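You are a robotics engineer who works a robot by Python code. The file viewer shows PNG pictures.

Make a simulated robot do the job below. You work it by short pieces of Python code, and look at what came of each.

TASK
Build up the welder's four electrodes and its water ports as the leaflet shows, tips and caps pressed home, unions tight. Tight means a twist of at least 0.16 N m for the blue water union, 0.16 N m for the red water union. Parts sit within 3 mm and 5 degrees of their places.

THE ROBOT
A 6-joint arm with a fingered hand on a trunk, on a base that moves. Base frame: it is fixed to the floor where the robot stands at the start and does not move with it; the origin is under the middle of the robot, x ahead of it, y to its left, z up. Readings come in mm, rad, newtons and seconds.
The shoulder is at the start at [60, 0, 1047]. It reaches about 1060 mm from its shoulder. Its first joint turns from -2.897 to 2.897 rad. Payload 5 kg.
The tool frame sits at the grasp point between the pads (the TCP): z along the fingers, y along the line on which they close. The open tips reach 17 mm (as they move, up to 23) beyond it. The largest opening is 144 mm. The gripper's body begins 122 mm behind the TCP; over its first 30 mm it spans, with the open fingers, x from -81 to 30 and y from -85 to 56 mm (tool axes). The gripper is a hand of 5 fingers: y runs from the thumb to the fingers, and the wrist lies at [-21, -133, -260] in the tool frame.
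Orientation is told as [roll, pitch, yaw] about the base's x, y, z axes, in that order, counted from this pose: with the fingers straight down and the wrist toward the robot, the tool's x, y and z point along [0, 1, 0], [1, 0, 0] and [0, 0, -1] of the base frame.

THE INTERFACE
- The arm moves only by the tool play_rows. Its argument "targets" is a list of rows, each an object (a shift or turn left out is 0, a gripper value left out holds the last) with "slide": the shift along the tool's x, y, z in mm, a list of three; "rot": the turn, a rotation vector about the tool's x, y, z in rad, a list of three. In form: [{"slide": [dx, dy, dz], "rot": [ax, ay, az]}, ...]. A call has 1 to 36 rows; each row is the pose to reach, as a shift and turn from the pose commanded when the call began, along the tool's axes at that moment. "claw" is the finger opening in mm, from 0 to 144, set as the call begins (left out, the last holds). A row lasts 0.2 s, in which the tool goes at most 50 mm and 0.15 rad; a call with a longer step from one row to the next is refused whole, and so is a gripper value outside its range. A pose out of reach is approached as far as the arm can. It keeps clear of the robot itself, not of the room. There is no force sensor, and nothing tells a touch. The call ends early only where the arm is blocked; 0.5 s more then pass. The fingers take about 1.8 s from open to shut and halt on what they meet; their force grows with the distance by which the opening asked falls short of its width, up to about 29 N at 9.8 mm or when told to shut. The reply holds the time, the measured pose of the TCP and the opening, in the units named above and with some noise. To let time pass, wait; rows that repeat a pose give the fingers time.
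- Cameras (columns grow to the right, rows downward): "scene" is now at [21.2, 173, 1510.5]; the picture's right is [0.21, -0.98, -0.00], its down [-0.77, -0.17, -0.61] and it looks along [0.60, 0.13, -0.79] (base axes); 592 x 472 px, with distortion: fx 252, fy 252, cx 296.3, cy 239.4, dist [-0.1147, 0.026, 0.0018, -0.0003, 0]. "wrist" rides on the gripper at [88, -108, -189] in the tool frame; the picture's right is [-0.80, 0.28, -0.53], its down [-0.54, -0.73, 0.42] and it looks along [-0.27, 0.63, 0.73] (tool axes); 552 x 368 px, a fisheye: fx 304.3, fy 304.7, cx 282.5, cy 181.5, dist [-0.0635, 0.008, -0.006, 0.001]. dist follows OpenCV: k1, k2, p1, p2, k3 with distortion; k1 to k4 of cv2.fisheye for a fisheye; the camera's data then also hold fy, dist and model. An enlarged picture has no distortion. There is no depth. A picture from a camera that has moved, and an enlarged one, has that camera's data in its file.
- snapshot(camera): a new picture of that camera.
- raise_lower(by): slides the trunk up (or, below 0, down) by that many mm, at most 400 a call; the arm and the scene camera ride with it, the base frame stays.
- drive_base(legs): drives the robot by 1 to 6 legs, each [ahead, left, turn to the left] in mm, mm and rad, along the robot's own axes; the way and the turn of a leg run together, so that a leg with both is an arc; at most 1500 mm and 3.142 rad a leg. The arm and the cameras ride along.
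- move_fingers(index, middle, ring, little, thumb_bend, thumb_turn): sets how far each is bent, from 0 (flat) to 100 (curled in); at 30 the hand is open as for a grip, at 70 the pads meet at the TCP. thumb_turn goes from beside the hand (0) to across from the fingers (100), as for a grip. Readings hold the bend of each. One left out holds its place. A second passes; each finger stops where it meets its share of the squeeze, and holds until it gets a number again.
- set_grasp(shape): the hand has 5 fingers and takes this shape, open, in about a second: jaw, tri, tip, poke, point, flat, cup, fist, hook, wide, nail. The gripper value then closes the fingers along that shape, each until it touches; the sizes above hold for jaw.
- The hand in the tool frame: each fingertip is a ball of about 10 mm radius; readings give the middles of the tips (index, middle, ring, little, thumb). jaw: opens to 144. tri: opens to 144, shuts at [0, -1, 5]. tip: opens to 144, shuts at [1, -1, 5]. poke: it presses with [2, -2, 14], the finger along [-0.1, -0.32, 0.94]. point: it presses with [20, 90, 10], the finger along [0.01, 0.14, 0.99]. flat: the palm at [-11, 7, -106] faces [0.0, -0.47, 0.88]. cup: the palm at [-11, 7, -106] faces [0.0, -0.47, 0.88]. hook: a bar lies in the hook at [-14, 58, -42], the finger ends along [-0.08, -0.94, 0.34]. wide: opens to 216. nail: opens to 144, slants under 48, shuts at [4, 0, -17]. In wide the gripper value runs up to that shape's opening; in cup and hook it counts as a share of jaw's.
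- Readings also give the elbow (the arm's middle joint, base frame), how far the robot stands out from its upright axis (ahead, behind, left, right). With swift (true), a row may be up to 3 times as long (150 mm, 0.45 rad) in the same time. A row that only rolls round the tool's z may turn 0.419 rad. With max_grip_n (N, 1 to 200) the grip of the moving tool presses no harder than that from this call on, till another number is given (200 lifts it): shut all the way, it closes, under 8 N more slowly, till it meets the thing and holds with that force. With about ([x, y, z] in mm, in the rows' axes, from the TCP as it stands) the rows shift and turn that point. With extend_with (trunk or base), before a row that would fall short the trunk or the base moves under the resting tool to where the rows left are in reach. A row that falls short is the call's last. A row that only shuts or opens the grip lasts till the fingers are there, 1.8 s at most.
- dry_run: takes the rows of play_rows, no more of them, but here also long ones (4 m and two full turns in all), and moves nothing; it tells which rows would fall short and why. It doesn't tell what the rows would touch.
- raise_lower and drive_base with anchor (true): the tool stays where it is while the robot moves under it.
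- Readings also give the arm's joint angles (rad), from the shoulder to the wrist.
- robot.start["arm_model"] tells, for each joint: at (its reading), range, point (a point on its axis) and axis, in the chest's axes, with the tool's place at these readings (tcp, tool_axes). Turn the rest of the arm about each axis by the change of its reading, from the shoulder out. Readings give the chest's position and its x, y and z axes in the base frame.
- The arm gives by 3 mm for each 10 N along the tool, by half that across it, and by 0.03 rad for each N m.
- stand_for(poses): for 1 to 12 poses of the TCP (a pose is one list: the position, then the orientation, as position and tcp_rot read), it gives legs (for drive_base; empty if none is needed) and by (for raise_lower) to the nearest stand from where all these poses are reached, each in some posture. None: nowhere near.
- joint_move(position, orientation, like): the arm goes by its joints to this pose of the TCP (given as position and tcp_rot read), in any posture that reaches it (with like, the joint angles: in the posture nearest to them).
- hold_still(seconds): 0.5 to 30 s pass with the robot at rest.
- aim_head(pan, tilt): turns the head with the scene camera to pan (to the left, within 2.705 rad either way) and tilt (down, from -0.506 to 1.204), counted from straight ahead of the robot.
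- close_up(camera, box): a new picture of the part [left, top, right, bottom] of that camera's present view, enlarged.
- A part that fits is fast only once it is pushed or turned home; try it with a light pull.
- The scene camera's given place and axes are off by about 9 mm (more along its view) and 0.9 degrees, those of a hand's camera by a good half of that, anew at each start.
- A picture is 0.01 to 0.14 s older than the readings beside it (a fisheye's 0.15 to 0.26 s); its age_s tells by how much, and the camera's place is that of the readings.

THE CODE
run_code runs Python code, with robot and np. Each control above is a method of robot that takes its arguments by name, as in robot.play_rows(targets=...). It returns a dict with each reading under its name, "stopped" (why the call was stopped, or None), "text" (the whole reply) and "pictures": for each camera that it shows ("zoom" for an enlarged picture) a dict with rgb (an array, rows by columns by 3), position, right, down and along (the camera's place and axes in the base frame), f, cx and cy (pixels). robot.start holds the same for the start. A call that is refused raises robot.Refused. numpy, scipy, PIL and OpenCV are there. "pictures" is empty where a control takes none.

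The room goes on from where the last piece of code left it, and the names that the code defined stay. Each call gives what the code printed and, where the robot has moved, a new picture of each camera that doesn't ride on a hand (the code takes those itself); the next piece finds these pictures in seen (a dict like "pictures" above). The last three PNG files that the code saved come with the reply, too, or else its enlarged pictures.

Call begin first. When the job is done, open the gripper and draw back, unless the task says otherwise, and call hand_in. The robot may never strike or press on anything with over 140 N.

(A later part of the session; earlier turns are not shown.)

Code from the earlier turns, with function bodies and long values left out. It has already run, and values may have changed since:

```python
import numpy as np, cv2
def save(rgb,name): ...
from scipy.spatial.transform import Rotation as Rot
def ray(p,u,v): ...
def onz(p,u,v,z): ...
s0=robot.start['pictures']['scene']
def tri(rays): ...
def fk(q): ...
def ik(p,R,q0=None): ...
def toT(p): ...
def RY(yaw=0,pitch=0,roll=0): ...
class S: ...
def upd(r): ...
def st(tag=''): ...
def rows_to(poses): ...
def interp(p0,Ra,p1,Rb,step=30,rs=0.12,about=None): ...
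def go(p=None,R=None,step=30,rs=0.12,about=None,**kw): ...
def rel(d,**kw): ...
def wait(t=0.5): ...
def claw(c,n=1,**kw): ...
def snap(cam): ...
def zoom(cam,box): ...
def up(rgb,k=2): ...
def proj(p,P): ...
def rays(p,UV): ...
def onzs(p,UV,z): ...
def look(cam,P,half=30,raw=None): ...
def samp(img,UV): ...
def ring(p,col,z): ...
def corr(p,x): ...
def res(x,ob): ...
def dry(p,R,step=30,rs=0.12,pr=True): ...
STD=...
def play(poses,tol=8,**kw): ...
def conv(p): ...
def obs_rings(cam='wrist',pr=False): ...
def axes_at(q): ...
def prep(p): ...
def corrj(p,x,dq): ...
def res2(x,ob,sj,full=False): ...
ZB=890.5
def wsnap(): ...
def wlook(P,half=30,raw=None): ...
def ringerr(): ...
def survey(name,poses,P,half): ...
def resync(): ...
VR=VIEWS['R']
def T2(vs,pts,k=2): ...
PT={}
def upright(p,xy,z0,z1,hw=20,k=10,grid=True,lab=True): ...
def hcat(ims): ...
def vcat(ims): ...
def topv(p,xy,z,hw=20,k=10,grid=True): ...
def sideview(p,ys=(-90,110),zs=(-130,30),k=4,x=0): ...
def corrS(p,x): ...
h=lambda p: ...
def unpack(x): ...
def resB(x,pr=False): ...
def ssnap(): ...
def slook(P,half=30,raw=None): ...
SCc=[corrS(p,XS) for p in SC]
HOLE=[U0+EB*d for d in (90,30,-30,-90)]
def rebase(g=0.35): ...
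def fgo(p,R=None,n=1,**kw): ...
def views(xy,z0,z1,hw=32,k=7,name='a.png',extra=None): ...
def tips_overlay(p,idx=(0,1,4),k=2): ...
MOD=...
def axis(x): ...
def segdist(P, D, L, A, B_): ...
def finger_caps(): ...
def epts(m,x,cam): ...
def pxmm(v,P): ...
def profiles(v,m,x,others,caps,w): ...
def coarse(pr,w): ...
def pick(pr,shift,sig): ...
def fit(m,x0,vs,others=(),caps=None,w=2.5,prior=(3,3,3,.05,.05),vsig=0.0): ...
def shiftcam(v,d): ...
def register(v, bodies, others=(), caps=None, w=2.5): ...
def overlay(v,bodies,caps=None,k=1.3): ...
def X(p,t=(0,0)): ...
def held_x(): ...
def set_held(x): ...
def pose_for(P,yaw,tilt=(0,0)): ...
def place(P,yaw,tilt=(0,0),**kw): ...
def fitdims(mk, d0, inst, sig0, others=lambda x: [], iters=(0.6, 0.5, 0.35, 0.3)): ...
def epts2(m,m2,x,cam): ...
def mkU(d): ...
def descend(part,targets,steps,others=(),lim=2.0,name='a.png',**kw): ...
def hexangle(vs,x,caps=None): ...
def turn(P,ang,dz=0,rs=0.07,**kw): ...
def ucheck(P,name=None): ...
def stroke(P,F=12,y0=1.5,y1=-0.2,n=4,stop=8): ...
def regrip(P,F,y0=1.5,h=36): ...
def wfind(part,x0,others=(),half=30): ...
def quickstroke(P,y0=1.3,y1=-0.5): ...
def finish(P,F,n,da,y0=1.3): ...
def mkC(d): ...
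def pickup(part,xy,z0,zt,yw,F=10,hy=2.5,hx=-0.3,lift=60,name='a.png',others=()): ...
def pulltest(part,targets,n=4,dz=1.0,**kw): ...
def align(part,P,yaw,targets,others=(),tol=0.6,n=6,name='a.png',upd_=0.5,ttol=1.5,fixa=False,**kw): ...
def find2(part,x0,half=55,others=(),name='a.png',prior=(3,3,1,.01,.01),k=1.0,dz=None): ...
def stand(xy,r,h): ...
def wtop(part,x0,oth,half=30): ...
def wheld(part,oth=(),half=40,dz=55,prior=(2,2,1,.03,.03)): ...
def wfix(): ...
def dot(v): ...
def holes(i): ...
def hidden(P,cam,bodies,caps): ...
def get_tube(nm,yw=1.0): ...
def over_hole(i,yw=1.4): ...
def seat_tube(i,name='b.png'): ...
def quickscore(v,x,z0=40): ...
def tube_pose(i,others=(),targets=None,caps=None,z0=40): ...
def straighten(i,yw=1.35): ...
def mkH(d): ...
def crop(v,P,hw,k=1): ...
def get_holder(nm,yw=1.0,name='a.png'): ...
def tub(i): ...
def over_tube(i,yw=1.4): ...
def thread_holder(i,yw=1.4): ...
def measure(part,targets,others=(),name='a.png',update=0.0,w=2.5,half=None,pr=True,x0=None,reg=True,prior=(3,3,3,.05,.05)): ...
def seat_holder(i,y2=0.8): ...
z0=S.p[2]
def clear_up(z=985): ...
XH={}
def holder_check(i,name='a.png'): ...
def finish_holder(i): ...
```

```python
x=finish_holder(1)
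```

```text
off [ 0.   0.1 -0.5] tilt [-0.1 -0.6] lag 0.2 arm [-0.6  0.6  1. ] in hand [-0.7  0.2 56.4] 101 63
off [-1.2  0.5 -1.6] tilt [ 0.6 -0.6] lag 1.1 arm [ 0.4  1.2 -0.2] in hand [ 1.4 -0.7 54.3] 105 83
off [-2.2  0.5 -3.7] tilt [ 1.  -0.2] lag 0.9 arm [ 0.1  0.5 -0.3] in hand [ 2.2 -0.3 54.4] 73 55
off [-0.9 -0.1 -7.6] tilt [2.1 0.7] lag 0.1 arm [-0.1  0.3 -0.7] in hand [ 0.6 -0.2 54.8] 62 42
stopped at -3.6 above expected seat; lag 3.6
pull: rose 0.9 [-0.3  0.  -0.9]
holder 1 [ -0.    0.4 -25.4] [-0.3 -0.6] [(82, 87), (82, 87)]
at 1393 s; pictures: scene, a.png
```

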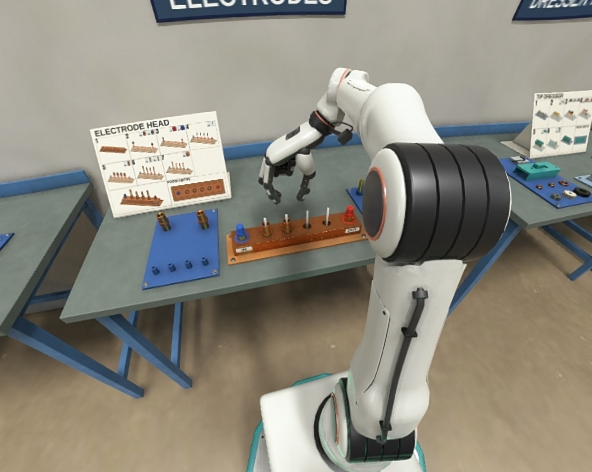

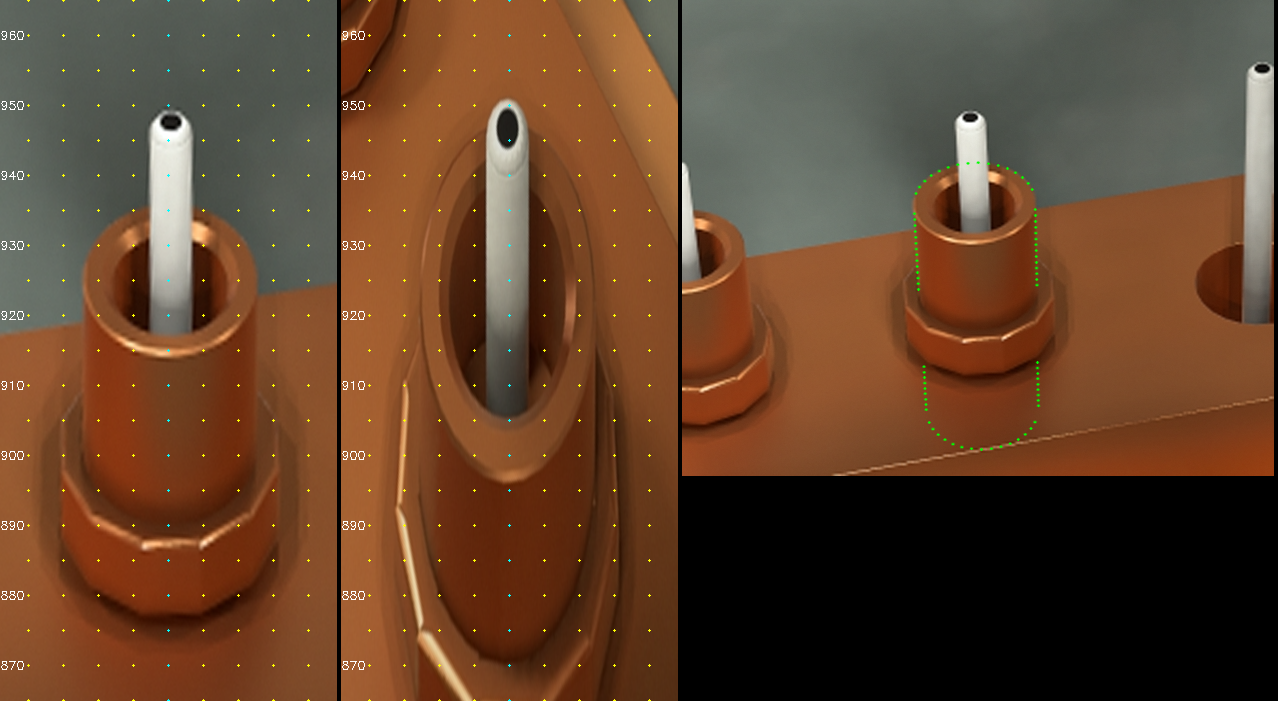

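```python
import io,contextlib
@contextlib.contextmanager
def quiet(last=3):
    b=io.StringIO()
    try:
        with contextlib.redirect_stdout(b): yield
    except Exception:
        print(b.getvalue()); raise
    print('\n'.join(b.getvalue().splitlines()[-last:]))
with quiet(2): x=get_holder('h3',name=None)
with quiet(2): x=over_tube(2)
with quiet(2): x=thread_holder(2)
```

```text
part [660.93 265.27 969.52] tilt [-0.6 -1.1] | vs held [-2.6 -1.9  1.5] | off  [(101, 108), (60, 79)] []
[ 0.634 -0.501 52.577] [-0.    -0.021 -1.   ]
part [548.33 -33.79 952.71] tilt [0.6 0.4] | vs held [ 0.2 -0.6 -0. ] | off [-0.21 -0.04 96.6 ] [(108, 109), (71, 71)] [95, 241]
 p [ 547.66  -32.36 1007.6 ] rpy [0.004 0.015 1.397] | p-cmd [-0.41  0.67  0.63] dR [ 0.001 -0.003 -0.003] | w 13.8 ft [11.8 13.6  6. ] [  0.2 -20.9   3.9] z0 917.6 
part [548.1  -33.93 893.56] tilt [0.3 0.6] | vs held [-0.1 -0.5 -0.1] | off [-0.25 -0.36  3.06] [(109, 110), (83, 84)] [39, 35]
 p [547.16 -32.62 948.5 ] rpy [0.002 0.002 1.25 ] | p-cmd [0.03 0.18 0.12] dR [-0.001  0.003 -0.   ] | w 12.7 ft [12.9 15.9  6. ] [ -0.7 -21.3   4.4] z0 917.6
at 1445 s; pictures: scene, a.png
```

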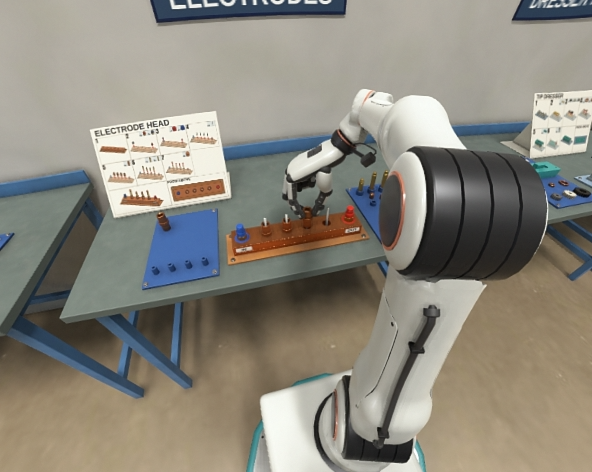

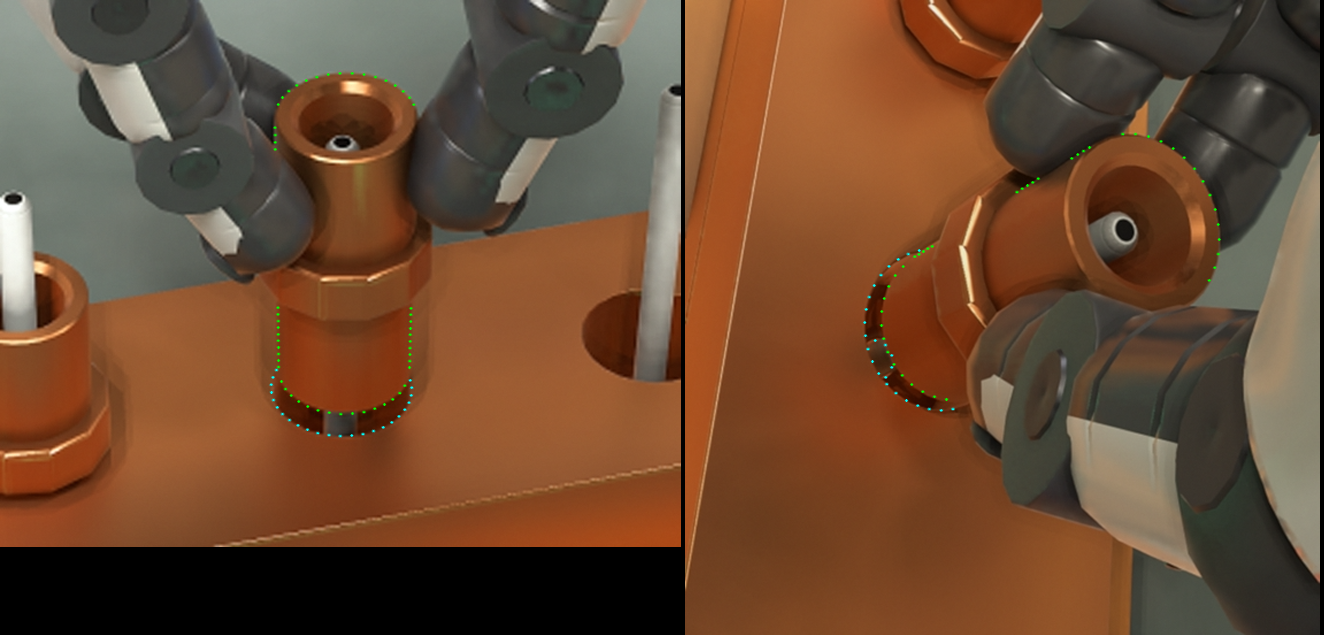

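```python
with quiet(3): x=finish_holder(2)
print('leaflet foot',onzs(SCc[3],[h((0,118)),h((800,3))],851))
raw=ssnap()
for u_,v_ in ((114,218),(90,129),(216,112)):
    o,d=ray(raw,u_,v_); o2,d2=None,None; print(onz(raw,u_,v_,851).round(),d.round(3))
s0c=corrS(conv(s0),np.zeros(6))
print('top left',tri([ray(raw,90,129),ray(s0c,138,115)]),'top right',tri([ray(raw,216,112),ray(s0c,248,106)]))
```

```text
stopped at -1.2 above expected seat; lag 3.9
pull: rose 1.1 [-0.3  0.2 -0.6]
holder 2 [ -0.2   0.  -25.4] [-0.4  0.1] [(82, 87), (79, 87)]
leaflet foot [[817.341 534.034 851.   ]
 [810.361 279.267 851.   ]]
[819. 599. 851.] [ 0.744  0.44  -0.502]
[1898. 1050.  851.] [ 0.869  0.427 -0.249]
[1845.  214.  851.] [ 0.958  0.044 -0.282]
top left (array([ 823.375,  527.345, 1159.246]), [5.3159201462410515, 5.315920146240873]) top right (array([ 839.606,  172.263, 1149.013]), [5.57057121647358, 5.57057121647353])
at 1484 s; pictures: scene, a.png
```

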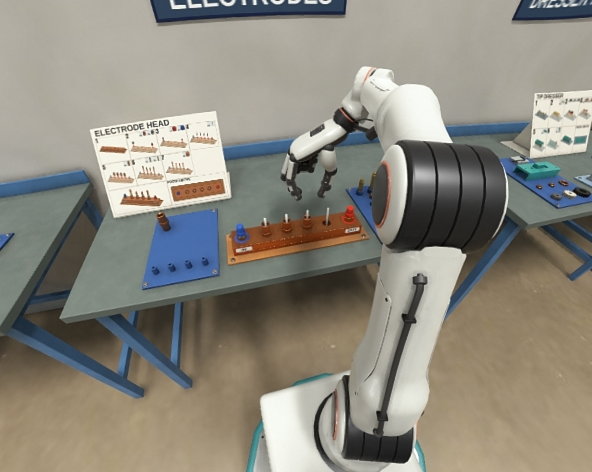

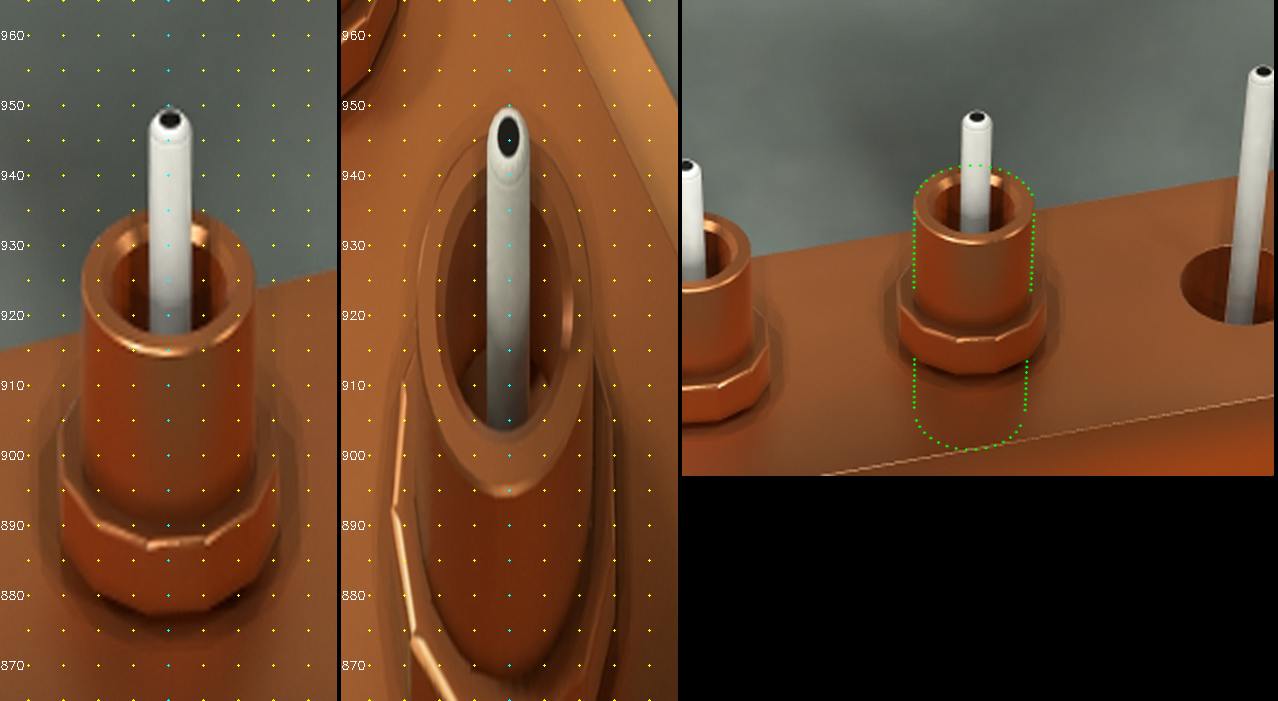

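```python
with quiet(2): x=get_holder('h4',yw=0.7,name=None)
with quiet(2): x=over_tube(3,1.3)
with quiet(2): x=thread_holder(3,1.3)
```

```text
part [691.45 390.4  968.12] tilt [-1.1  0.2] | vs held [ 1.5 -1.5  1.7] | off  [(109, 112), (65, 72)] []
[-2.57   2.704 52.962] [ 0.016 -0.018 -1.   ]
part [547.04 -94.5  952.17] tilt [0.6 0. ] | vs held [-0.7  0.7  1. ] | off [ 0.25 -0.72 96.03] [(111, 112), (65, 65)] [91, 233]
 p [ 545.38  -96.16 1005.5 ] rpy [0.016 0.012 1.299] | p-cmd [ 0.73 -0.9  -0.99] dR [-0.002 -0.001 -0.001] | w 12.8 ft [13.  16.   6.2] [ -0.4 -18.6   5.2] z0 916.4 
part [547.46 -93.66 893.1 ] tilt [0.2 0.1] | vs held [ 0.5  0.4 -0. ] | off [ 0.35 -0.1   2.6 ] [(112, 112), (64, 65)] [36, 33]
 p [544.53 -96.21 946.8 ] rpy [0.02  0.008 1.25 ] | p-cmd [-0.17 -0.67 -0.37] dR [ 0.003  0.    -0.   ] | w 14.7 ft [12.2 16.4  6.4] [ -0.4 -18.3   4.5] z0 916.4
at 1541 s; pictures: scene, a.png
```

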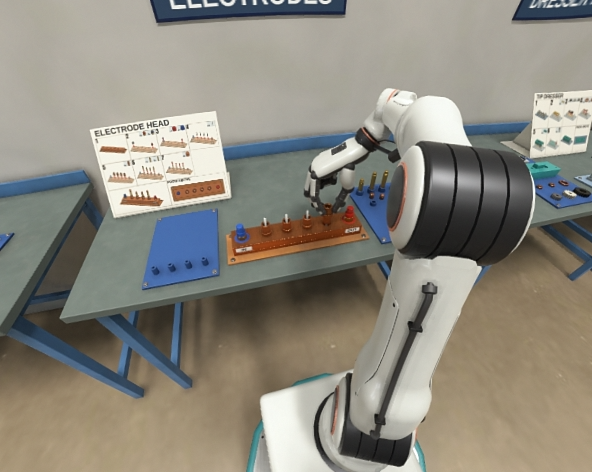

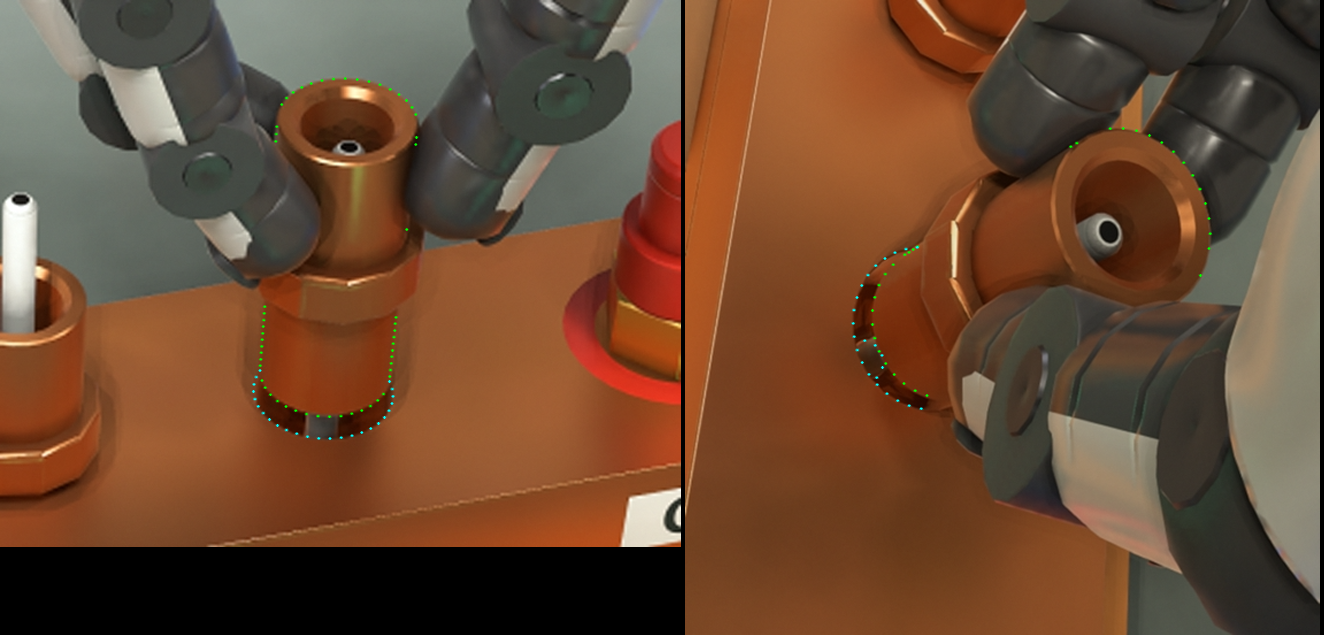

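```python
with quiet(3): x=finish_holder(3)
def push_pull(push=3.3,pull=2.0,maxd=8,maxu=9):
    wait(); b=(S.p-S.cp)[2] if abs((S.p-S.cp)[2])<1 else 0
    for k in range(maxd):
        if (S.p-S.cp)[2]>push: break
        rel([0,0,-1],step=1); wait()
    zl=S.p[2]; L=(S.p-S.cp)[2]; log=[]
    for k in range(maxu):
        rel([0,0,1],step=1); wait(); log.append((round(S.p[2]-zl,1),round((S.p-S.cp)[2],1)))
        if (S.p-S.cp)[2]<-pull or S.p[2]-zl>3: break
    fast=(S.p-S.cp)[2]<-pull+0.3; print('pushed lag %.1f'%L,'pull (rise,lag)',[(float(a),float(b)) for a,b in log[-4:]],'FAST' if fast else 'LOOSE?')
    for k in range(maxu+3):
        if (S.p-S.cp)[2]>push-0.8: break
        rel([0,0,-1.2],step=1.2); wait()
    rel([0,0,2],step=1); return fast
def holder_test(i):
    Rg=RY(0.8); G=np.array([*HOLE[i][:2],920.])-Rg@[-0.5,2,0]; claw(36)
    fgo(G+[0,0,65],0.8,step=15); rebase(); fgo(G+[0,0,20],0.8,step=8); rebase(0.5); fgo(G,0.8,step=4); rebase(0.7)
    claw(0,max_grip_n=12); wait(0.7); f=push_pull(); claw(34); wait(0.7); clear_up(); return f
for i in (3,2,1): holder_test(i)
```

```text
stopped at 1.7 above expected seat; lag 3.2
pull: rose 3.4 [1.4 0.9 1. ]
holder 3 [  0.2  -0.9 -26.2] [1.1 0.1] [(82, 87), (68, 87)]
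pushed lag 4.3 pull (rise,lag) [(0.7, 0.0), (1.5, -0.2), (2.0, -0.7), (3.6, -0.1)] LOOSE?
pushed lag 3.5 pull (rise,lag) [(1.2, -0.3), (1.1, -1.4), (3.0, -0.5), (3.4, -1.1)] LOOSE?
pushed lag 3.9 pull (rise,lag) [(0.3, 1.2), (-0.7, -0.8), (-0.4, -1.5), (-0.4, -2.5)] FAST
at 1664 s; pictures: scene, a.png
```

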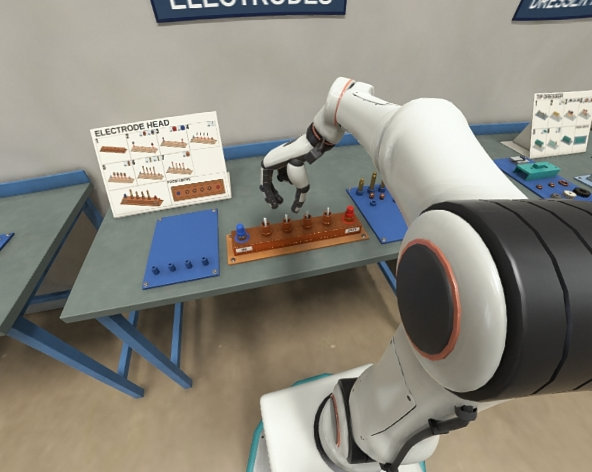

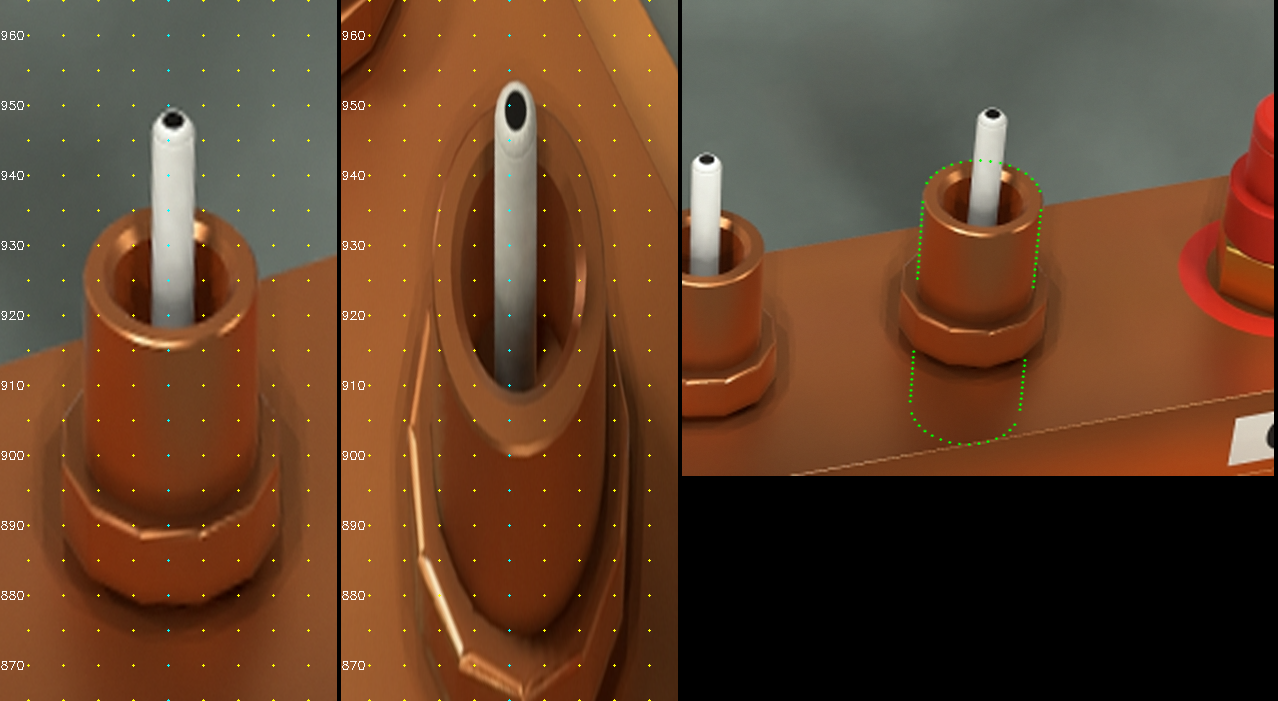

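```python
def collars(idx=(0,1,2,3)):
    raw=ssnap(); return [upright(slook(HOLE[i]+[0,0,20],36,raw),HOLE[i],872,955,20,6) for i in idx]
def grip_holder(i,F,yw=0.8):
    Rg=RY(yw); G=np.array([*HOLE[i][:2],920.])-Rg@[-0.5,2,0]; claw(36)
    fgo(G+[0,0,65],yw,step=15); rebase(); fgo(G+[0,0,20],yw,step=8); rebase(0.5); fgo(G,yw,step=4); rebase(0.7); S.yaw=yw
    claw(0,max_grip_n=F); wait(0.7)
def park(): fgo([610,-20,1010],1.3,step=20)
park(); A=collars()
grip_holder(1,6); turn(HOLE[1],-0.24,rs=0.04); wait(); st(); claw(34); wait(0.7); clear_up(); park(); Bq=collars()
save(vcat([hcat(A),hcat(Bq)]),'a.png')
```

```text
p [547.3   25.99 920.  ] rpy [-0.001 -0.001  0.567] | p-cmd [ 0.88 -0.09  0.77] dR [-0.001  0.001  0.007] | w 16.1 ft [11.9 16.7  6.5] [ -0.9 -20.2   3.9] z0 916.7
at 1684 s; pictures: scene, a.png
```

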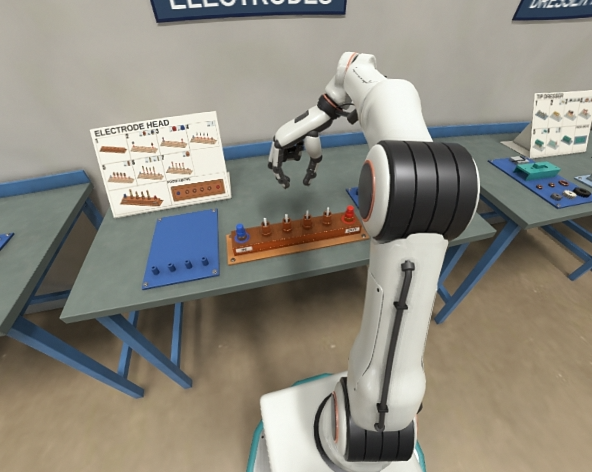

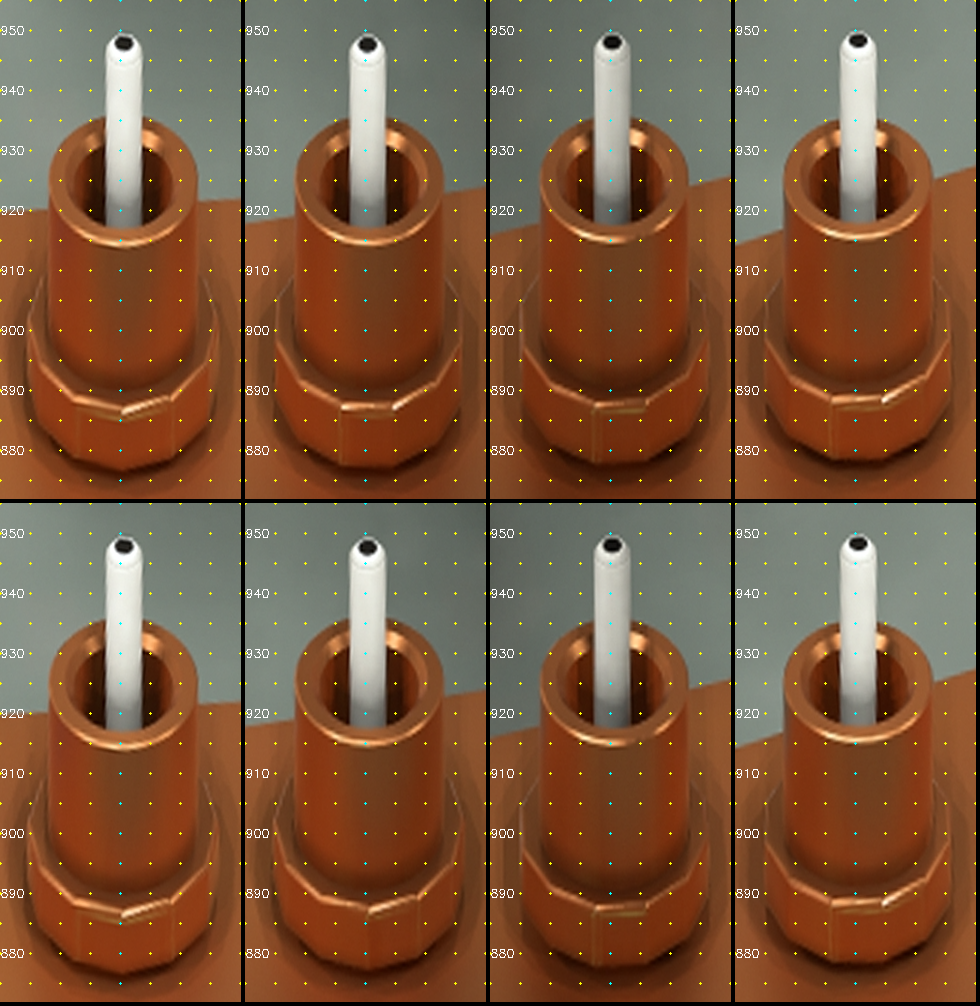

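```python
def play(poses,tol=None,**kw):
    tol=tol or S.tol
    for i in range(0,len(poses),36):
        ch=poses[i:i+36]
        r=upd(robot.play_rows(targets=rows_to(ch),**kw))
        S.cp,S.cR=ch[-1][0].copy(),ch[-1][1].copy()
        ex=[k for k in r if k not in STD]
        if ex: print('EXTRA',{k:r[k] for k in ex})
        bad=np.linalg.norm(S.p-S.cp)>tol or Rot.from_matrix(S.R@S.cR.T).magnitude()>0.006*tol
        if r['stopped'] or bad or ex:
            st('SHORT?'); print(r['text'])
            if r['stopped'] or bad: S.cp,S.cR=S.p.copy(),S.R.copy()
            raise RuntimeError('move ended off target')
    return r
S.tol=13
grip_holder(3,22); z0=S.p[2]
for k in range(9):
    rel([0,0,-1.3],step=1.3); wait(); print(round(S.p[2]-z0,1),round((S.p-S.cp)[2],1),end=' | ')
    if (S.p-S.cp)[2]>7.5: break
print(); rel([0,0,(S.p-S.cp)[2]-0.5],step=1.5); wait(); z0=S.p[2]
for k in range(5):
    rel([0,0,1],step=1); wait(); print(round(S.p[2]-z0,1),round((S.p-S.cp)[2],1),end=' | ')
    if S.p[2]-z0>2.5: break
A=collars((3,))
rel([0,0,z0-S.cp[2]-3],step=1); wait(); rel([0,0,2],step=1); claw(34); wait(0.7); clear_up(); park(); S.tol=8
save(hcat(A+collars()),'a.png')
```

```text
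-0.5 1.1 | -0.7 2.2 | -1.7 2.5 | -1.9 3.6 | -2.2 4.6 | -2.9 5.2 | -3.1 6.3 | -3.2 7.5 | 
0.1 0.2 | 0.3 -0.6 | 1.9 0.0 | 2.4 -0.5 | 2.4 -1.5 |
at 1718 s; pictures: scene, a.png
```

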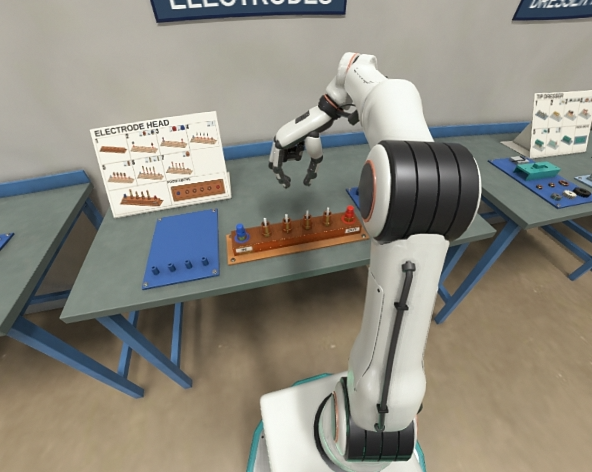

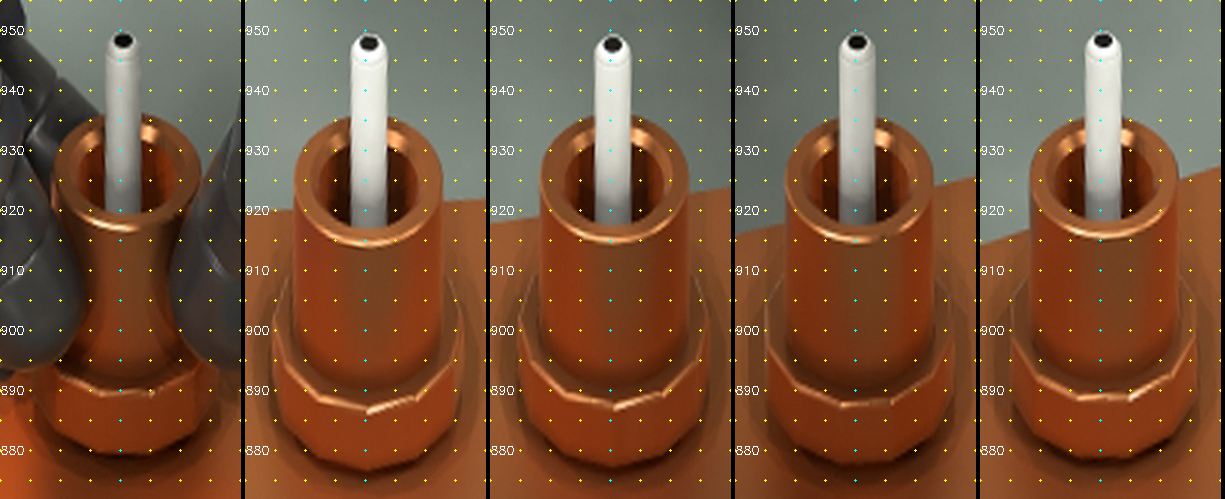

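```python
def mkS(L):
    def f(d):
        r,rn,rs_,zs,rt,zt,zf=d
        return dict(cyl=[(r,0.5,L-8.5,1),(rn,L-8,L-1,1)],circ=[(rs_,L+zs,'back'),(rt,L+zt,'back'),(rs_,L+zf,'front'),(7.6,0.3,'front')],H=L)
    return f
LS,LL=63.8,83.8
inst=[(v,X([*PT[n][:2],857.8])) for v,n in ((VR[0],'s1'),(VR[2],'s1'),(VR[3],'s1'),(SCc[0],'s1'),(SCc[0],'s4'))]
d,vv=fitdims(mkS(LS),np.array([7.9,5.7,7.8,-8.2,5.4,-0.6,-8.3]),inst,np.ones(7)*0.7,others=lambda x:[(dict(cyl=[(13,-1,17.5,0)]),x,0)]); print(d)
MOD['short']=mkS(LS)(d); MOD['long']=mkS(LL)(d)
def get_shank(nm,kind,yw=0.0,name='a.png'):
    xy=PT[nm][:2]; L=MOD[kind]['H']; zt=857.8+L-13; Rg=RY(yw); G=np.array([*xy,zt])-Rg@[-0.3,1.5,0]; oth=[stand(xy,13,19)]
    claw(30); fgo([S.cp[0],S.cp[1],max(1020,S.cp[2])],S.cR,step=12); fgo([600,-230,1020],0.3,step=25); rebase(); fgo([*G[:2],990],yw,step=20); rebase(); fgo(G+[0,0,35],yw,step=10); rebase()
    v=wlook(np.array([*xy,857.8+L-20]),40); x=fit(MOD[kind],X([*xy,857.8]),[v],oth,prior=(3,3,0.05,.01,.01)); top=x[:3]+axis(x)*(L-18); print('wrist finds',top.round(1),S.fq); xy=(xy+top[:2])/2
    G=np.array([*xy,zt])-Rg@[-0.3,1.5,0]; fgo(G+[0,0,8],yw,step=6); rebase(0.5); fgo(G,yw,step=3,n=2); st('at grip')
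    claw(0,max_grip_n=10); wait(1.0); print('closed w',S.w,S.ft[[0,1,4]].tolist()); S.hp=np.array([-0.3,1.5,S.p[2]-857.8]); S.ha=S.R.T@[0,0,1.]
    rel([0,0,12],step=3); wait(1); x=wheld(kind,oth,half=45,dz=L*0.6,prior=(2,2,.3,.03,.03))
    if name: save(overlay(S.vw,[(MOD[kind],x)],k=1),name)
    return x
x=get_shank('s1','short')
```

```text
[ 7.822  5.722  8.003 -8.581  5.558 -0.342 -7.652]
wrist finds [ 698.8 -276.8  903.6] [(112, 112)]
at grip p [ 697.63 -276.51  908.1 ] rpy [0.    0.    0.001] | p-cmd [ 0.3  -0.11 -0.5 ] dR [-0.     0.     0.001] | w 27.6 ft [12.7 25.5  5.5] [ -0.2 -26.3   3.7] z0 917.9 
closed w 3.7 [[13.7, 9.0, 6.1], [-13.2, 13.7, 7.1], [0.1, -14.1, 4.4]]
in tool: bottom [-0.7  0.7 50.2] top [ -0.5   1.2 -13.6] w 3.7 [[13.7, 9.0, 6.1], [0.1, -14.1, 4.4]] [(70, 70)]
at 1737 s; pictures: scene, a.png
```

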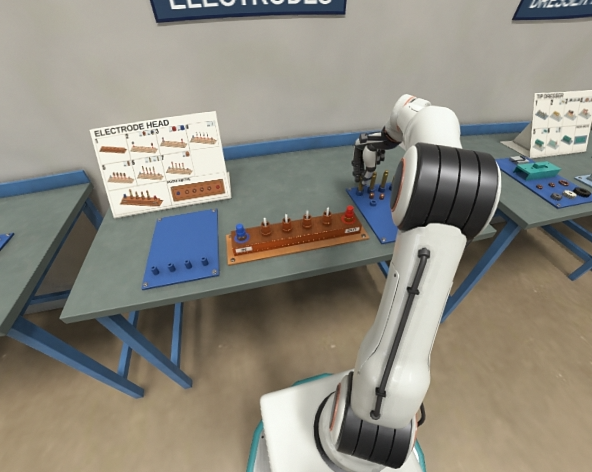

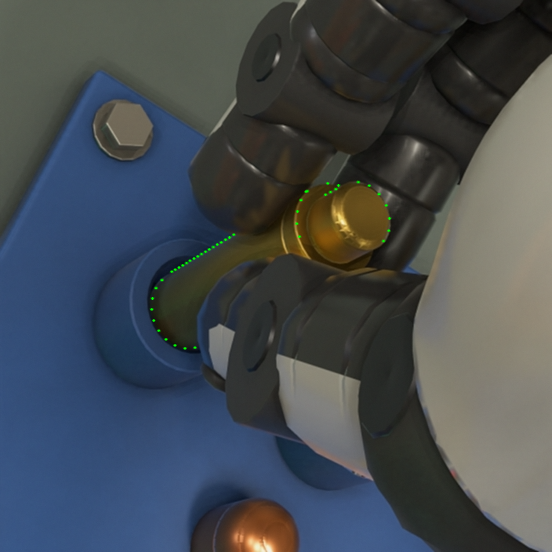

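```python
def eltar(i): return [('tube',X([*HOLE[i][:2],856.1])),('holder',X(HOLE[i]-[0,0,26.1]))]
def blk(i): return [(MOD['hole'],X(HOLE[i]),0)]
def over_holder(i,kind,yw=1.35,zc=975,name='a.png'):
    rel([0,0,15],step=3); rel([0,0,zc-held_x()[2]],step=12)
    place([620,-180,zc],0.6,step=20,rs=0.08); place([*HOLE[i][:2],zc],yw,step=20,rs=0.08); rebase()
    top=np.array([*HOLE[i][:2],948.1]); half=52 if kind=='short' else 64
    place(top+[0,0,12],yw,step=6); rebase(); x=measure(kind,eltar(i),blk(i),update=0.8,name=None,half=half+4,w=4)
    return align(kind,top+[0,0,4],yw,eltar(i),blk(i),half=half,tol=0.6,ttol=1.0,name=name)
x=over_holder(1,'short'); print(S.hp,S.ha,S.ft[[0,1,4]].tolist())
```

```text
part [552.17  25.2  959.59] tilt [-0.3  1.5] | vs held [ 1.7 -0.6 -1.5] | off [  2.57  -1.21 103.49] [(121, 130), (86, 86)] [130, 119]
part [550.48  26.14 951.42] tilt [-0.1  1. ] | vs held [ 0.4 -1.8 -0.8] | off [ 0.88 -0.27 95.32] [(123, 127), (88, 91)] [115, 98]
part [550.3   25.36 952.73] tilt [-0.6  0.5] | vs held [-0.4  1.1  0.6] | off [ 0.7  -1.06 96.63] [(129, 130), (90, 90)] [118, 96]
part [548.84  25.59 953.1 ] tilt [0.2 0.3] | vs held [-0.6  0.6  0.7] | off [-0.76 -0.82 97.  ] [(133, 133), (89, 90)] [116, 89]
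part [550.01  25.87 951.64] tilt [0.2 0.2] | vs held [0.7 0.1 0.4] | off [ 0.4  -0.54 95.54] [(129, 130), (89, 90)] [111, 88]
part [549.64  27.05 951.59] tilt [-0.3 -0.2] | vs held [-0.1 -0.9  0.3] | off [ 0.04  0.64 95.49] [(129, 131), (86, 86)] [114, 103]
part [549.27  27.08 952.54] tilt [0.1 0.1] | vs held [ 0.  -0.7 -0.9] | off [-0.33  0.67 96.44] [(127, 127), (86, 86)] [115, 102]
 p [ 547.89   25.18 1004.2 ] rpy [ 0.021 -0.036  1.35 ] | p-cmd [-0.01  0.57  0.66] dR [0.002 0.003 0.   ] | w 3.9 ft [13.1  8.5  6. ] [  1.2 -13.7   4.1] z0 917.9 
[-1.94   0.629 51.245] [ 0.017  0.036 -0.999] [[13.1, 8.5, 6.0], [-11.8, 13.4, 5.1], [1.2, -13.7, 4.1]]
at 1754 s; pictures: scene, a.png
```

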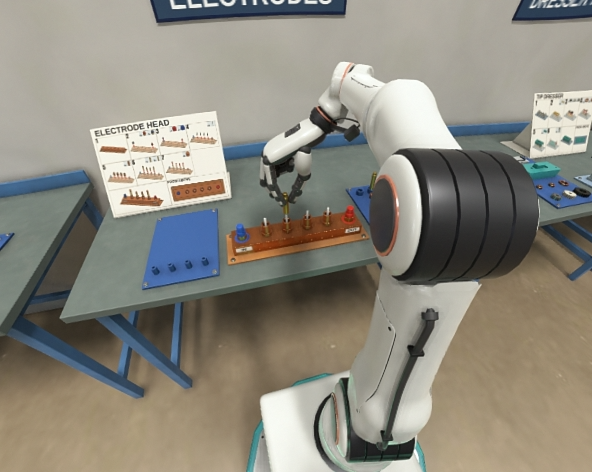

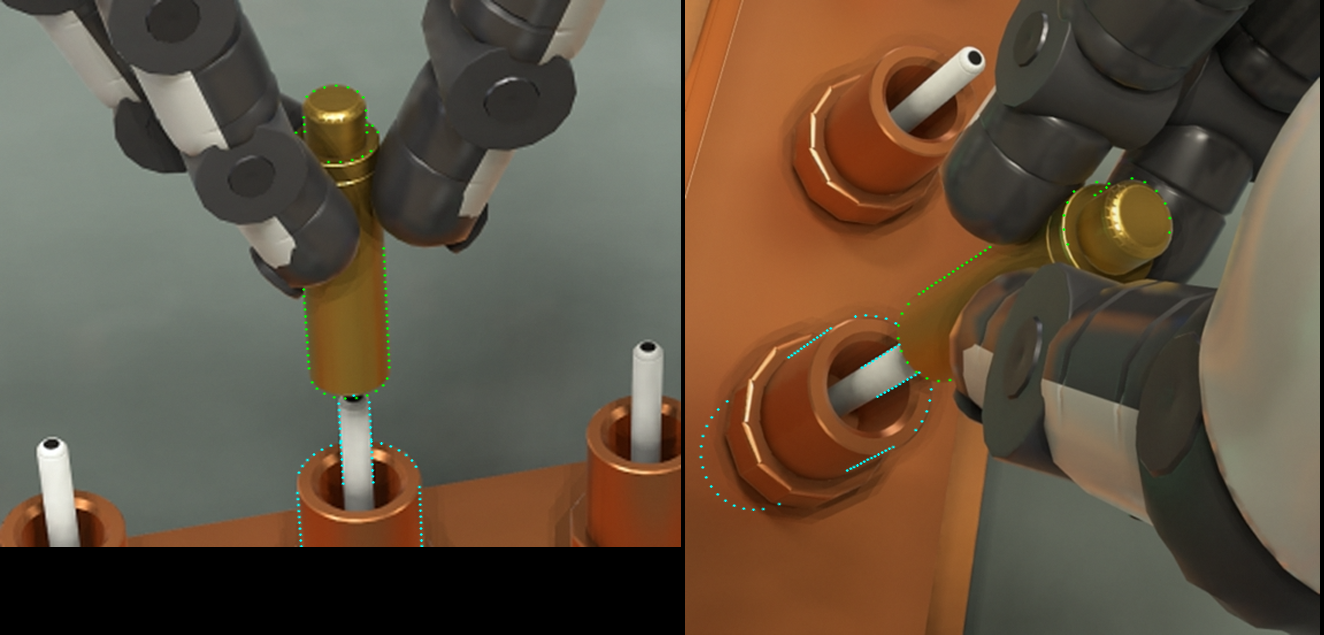

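```python
def holtar(i): return [('holder',X(HOLE[i]-[0,0,26.1]))]
def thread_shank(i,kind,yw=1.35,name='a.png'):
    x=descend(kind,holtar(i),[3,2,2,3,4,4],blk(i),lim=3.0,name=None)
    if x[2]>938: measure(kind,holtar(i),blk(i),x0=S.x); raise RuntimeError('caught on tube')
    return align(kind,[*HOLE[i][:2],927.5],yw,holtar(i),blk(i),tol=0.6,ttol=1.0,name=name)
x=thread_shank(1,'short')
```

```text
off [-0.9  0.5 85.4] tilt [0.1 0. ] lag 0.3 arm [ 0.2 -0.8 -1.8] in hand [-0.9  1.4 48.9] 128 86
off [-1.4  0.7 83.8] tilt [-0.   0.1] lag 0.7 arm [-1.1 -0.3  0.3] in hand [-1.8  1.3 50.6] 126 81
off [-1.4  1.4 82.2] tilt [-0.1  0.1] lag 1.1 arm [-1.6  0.4  1.1] in hand [-2.3  1.2 51. ] 125 83
off [-0.7  1.  79.3] tilt [-0.5  0.5] lag 1.1 arm [0.5 1.1 0.3] in hand [-1.2 -0.1 50.1] 130 78
off [-1.6  0.3 75.4] tilt [-0.9  0.5] lag 1.2 arm [-0.8 -1.2 -0.2] in hand [-1.2  1.6 49.6] 130 67
off [-0.8  0.7 71.4] tilt [-0.7  0.6] lag 1.2 arm [-0.   0.6  0.7] in hand [-1.6  0.3 50.5] 127 76
part [548.86  27.1  928.97] tilt [0.4 0.3] | vs held [-0.7  0.1 -0.3] | off [-0.74  0.68 64.57] [(128, 129), (78, 84)] [67, 59]
part [550.13  26.21 927.64] tilt [-0.2  0.2] | vs held [1.3 1.2 0.7] | off [ 0.53 -0.21 63.24] [(127, 127), (81, 81)] [67, 60]
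 p [547.21  22.67 978.3 ] rpy [ 0.01  -0.039  1.349] | p-cmd [-1.07 -1.35 -0.56] dR [-0.002 -0.006 -0.001] | w 3.9 ft [13.1  8.5  6. ] [  1.2 -13.7   4.1] z0 917.9
at 1765 s; pictures: scene, a.png
```

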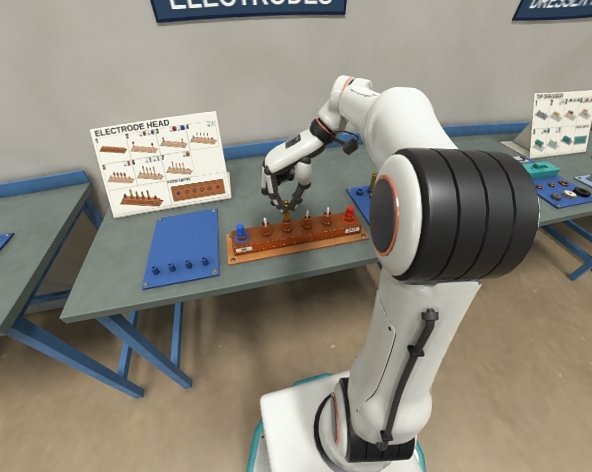

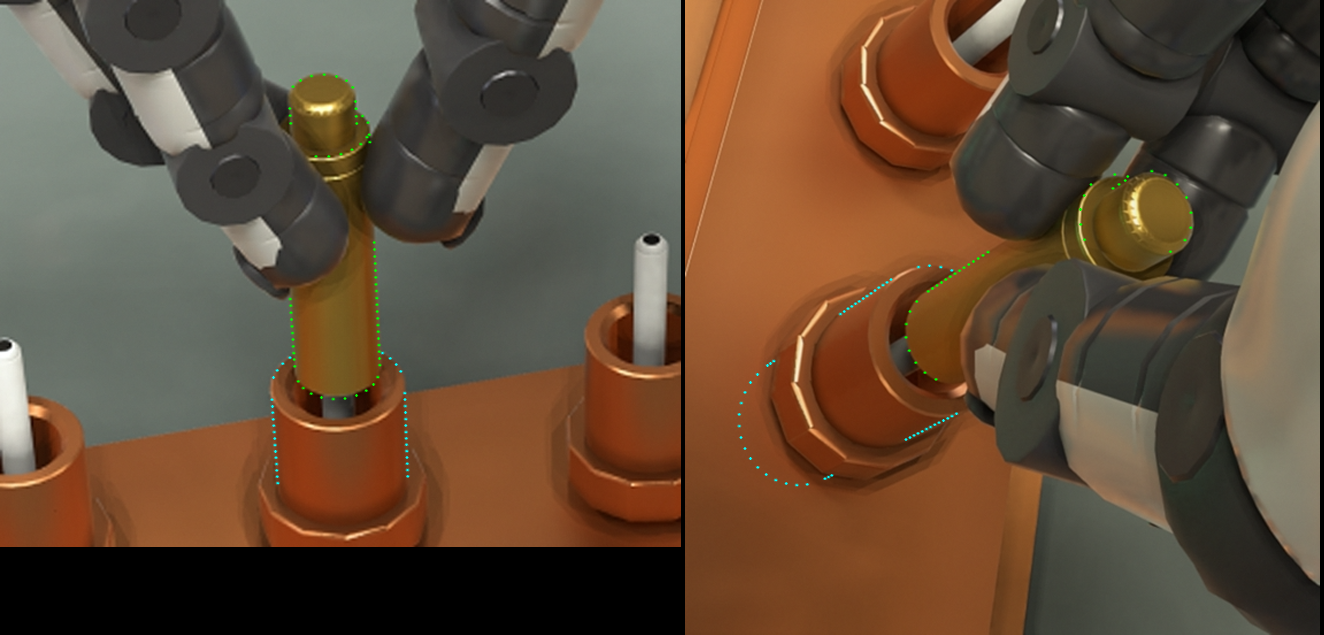

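```python
x=descend('short',holtar(1),[3,2,2,3,3],blk(1),lim=3.0,name=None)
if x[2]<919:
    turn(HOLE[1],0.9-S.yaw,rs=0.05); wait(); x=measure('short',holtar(1),blk(1),x0=S.x,name=None)
    x=descend('short',holtar(1),[3,3,3,2,2,2,2,1.5,1.5,1.5],blk(1),lim=3.5)
```

```text
off [-0.1 -0.3 59.1] tilt [1.2 0.3] lag -1.2 arm [-1.  -0.5 -0.6] in hand [-2.1  1.  51.9] 122 73
off [-0.8  0.1 57.2] tilt [0.5 0.2] lag -1.1 arm [-0.8  1.2 -1. ] in hand [-1.6 -0.5 51.3] 104 66
off [-0.2 -0.5 55.8] tilt [ 0.5 -0.6] lag -0.5 arm [-1.4 -1.5 -0.4] in hand [-2.2  1.9 51.4] 99 61
off [-0.5 -0.4 52.2] tilt [ 0.8 -0.1] lag -1.0 arm [-1.2 -0.7  0. ] in hand [-1.8  1.1 52.3] 91 59
off [-0.4 -0.3 49.3] tilt [ 1.4 -1. ] lag -0.9 arm [-0.2 -2.8 -1.2] in hand [-0.7  3.  51.1] 91 45
part [547.75  26.3  914.59] tilt [ 1.7 -0.2] | vs held [-1.4  0.2  0.9] | off [-1.85 -0.12 50.19] [(90, 90), (53, 53)] [68, 42]
off [-1.  -0.1 46.4] tilt [1.6 0.1] lag -0.8 arm [-1.4 -0.3 -0.8] in hand [-1.2  0.9 51.4] 80 51
off [ 0.1 -0.2 44.2] tilt [0.6 0.1] lag -0.0 arm [-1.4 -0.2  0.5] in hand [-2.3  1.4 51.9] 70 45
off [ 1.  -0.5 42.2] tilt [-2.5 -0.1] lag 1.0 arm [-1.  -0.3 -1.4] in hand [-2.7  1.7 49. ] 68 42
off [ 0.5 -0.3 38.9] tilt [-0.7 -0.8] lag -0.3 arm [-0.7 -1.3  0.1] in hand [-1.5  2.  51.8] 58 40
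off [ 2.3 -0.3 36.7] tilt [-2.3 -0.5] lag -0.5 arm [-1.7 -1.3 -1.2] in hand [-3.7  3.7 50.8] 55 33
off [ 2.3  0.8 34.6] tilt [-2.1 -0.8] lag -0.6 arm [-0.4 -0.4  1.2] in hand [-2.4  3.1 53.3] 43 31
off [ 1.9  0.6 35.3] tilt [-2.4 -1.2] lag 2.2 arm [-0.4 -0.9  2.9] in hand [-2.   3.1 52.2] 46 32
off [ 1.6  0.7 35. ] tilt [-2.  -0.9] lag 3.3 arm [-0.4 -0.7  4.2] in hand [-2.   2.8 52.4] 46 33
off [ 2.6  1.2 35.3] tilt [-3.3 -1.7] lag 5.1 arm [-0.2 -1.5  3.7] in hand [-1.5  4.3 50.1] 54 35
at 1785 s; pictures: scene, a.png
```

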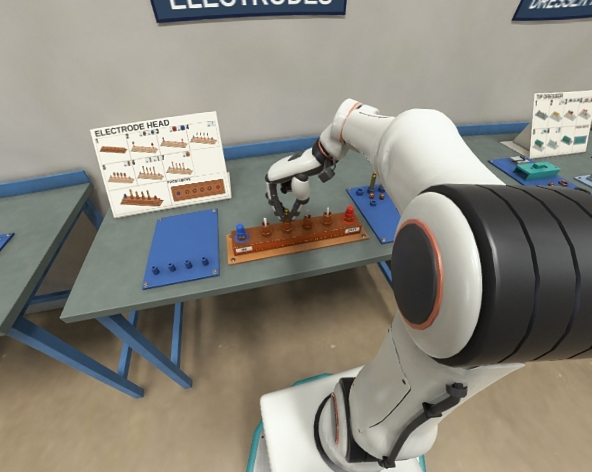

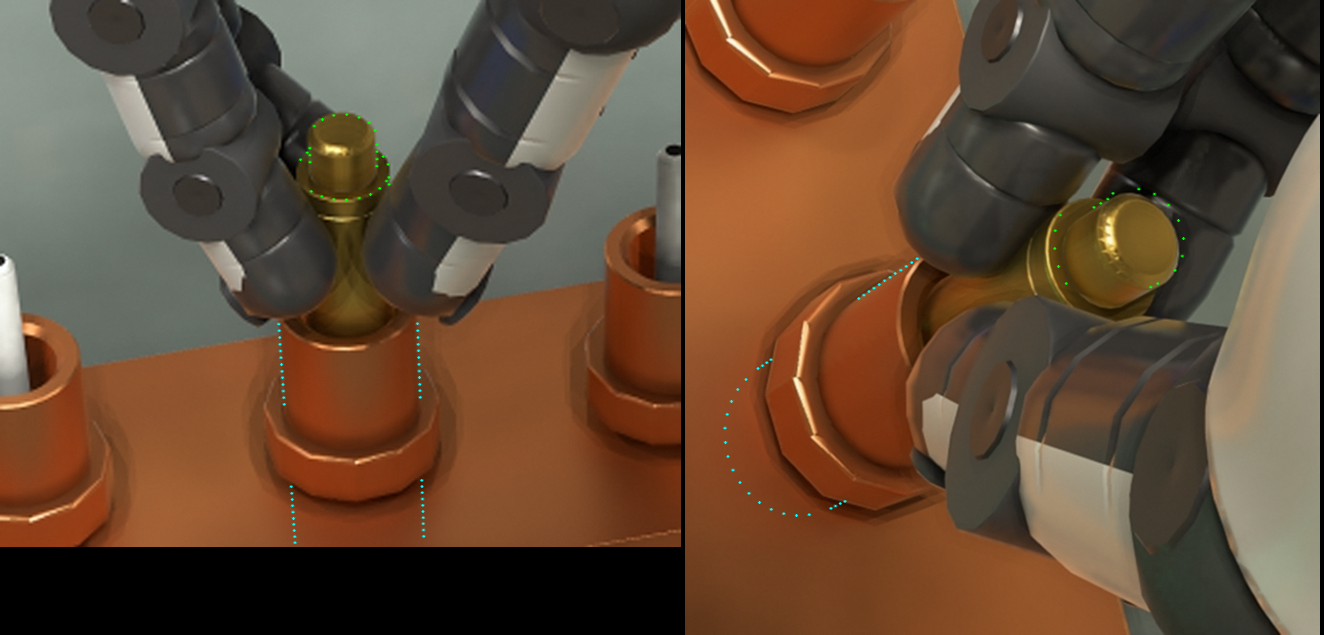

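```python
rel([0,0,3.5],step=1); claw(28); wait(0.7); clear_up(1010); fgo([*(HOLE[1][:2]+[30,-15]),1010],1.3,step=15)
XSH={}
def shank_check(i,kind,name='a.png'):
    L=MOD[kind]['H']; C=np.array([*HOLE[i][:2],890+L*0.6]); vs=[slook(C,50),wlook(C,50)]; x0=X([*HOLE[i][:2],899.5]); tb=[(MOD[n],x) for n,x in holtar(i)]
    vs=[register(v,tb,[(MOD[kind],x0,1.0)]+blk(i)) for v in vs]; S.vs,S.vw=vs
    x=fit(MOD[kind],x0,vs,[(m,xx,0) for m,xx in tb]+blk(i),prior=(.7,.7,3,.04,.04)); XSH[i]=x
    print('shank',i,kind,'foot',(x[:3]-[*HOLE[i][:2],0]).round(1),'tilt',np.degrees(x[3:]).round(1),'top',(x[:3]+axis(x)*L-[*HOLE[i][:2],0]).round(1),S.fq)
    if name: save(hcat([upright(vs[0],HOLE[i],870,995,20,4.5)]+[overlay(v,[(MOD[kind],x)],k=1) for v in vs]),name)
    return x
x=shank_check(1,'short')
```

```text
shank 1 short foot [ -0.7  -0.2 899.9] tilt [-0.1 -0.4] top [ -0.8  -0.7 963.7] [(132, 132), (135, 135)]
at 1792 s; pictures: scene, a.png
```

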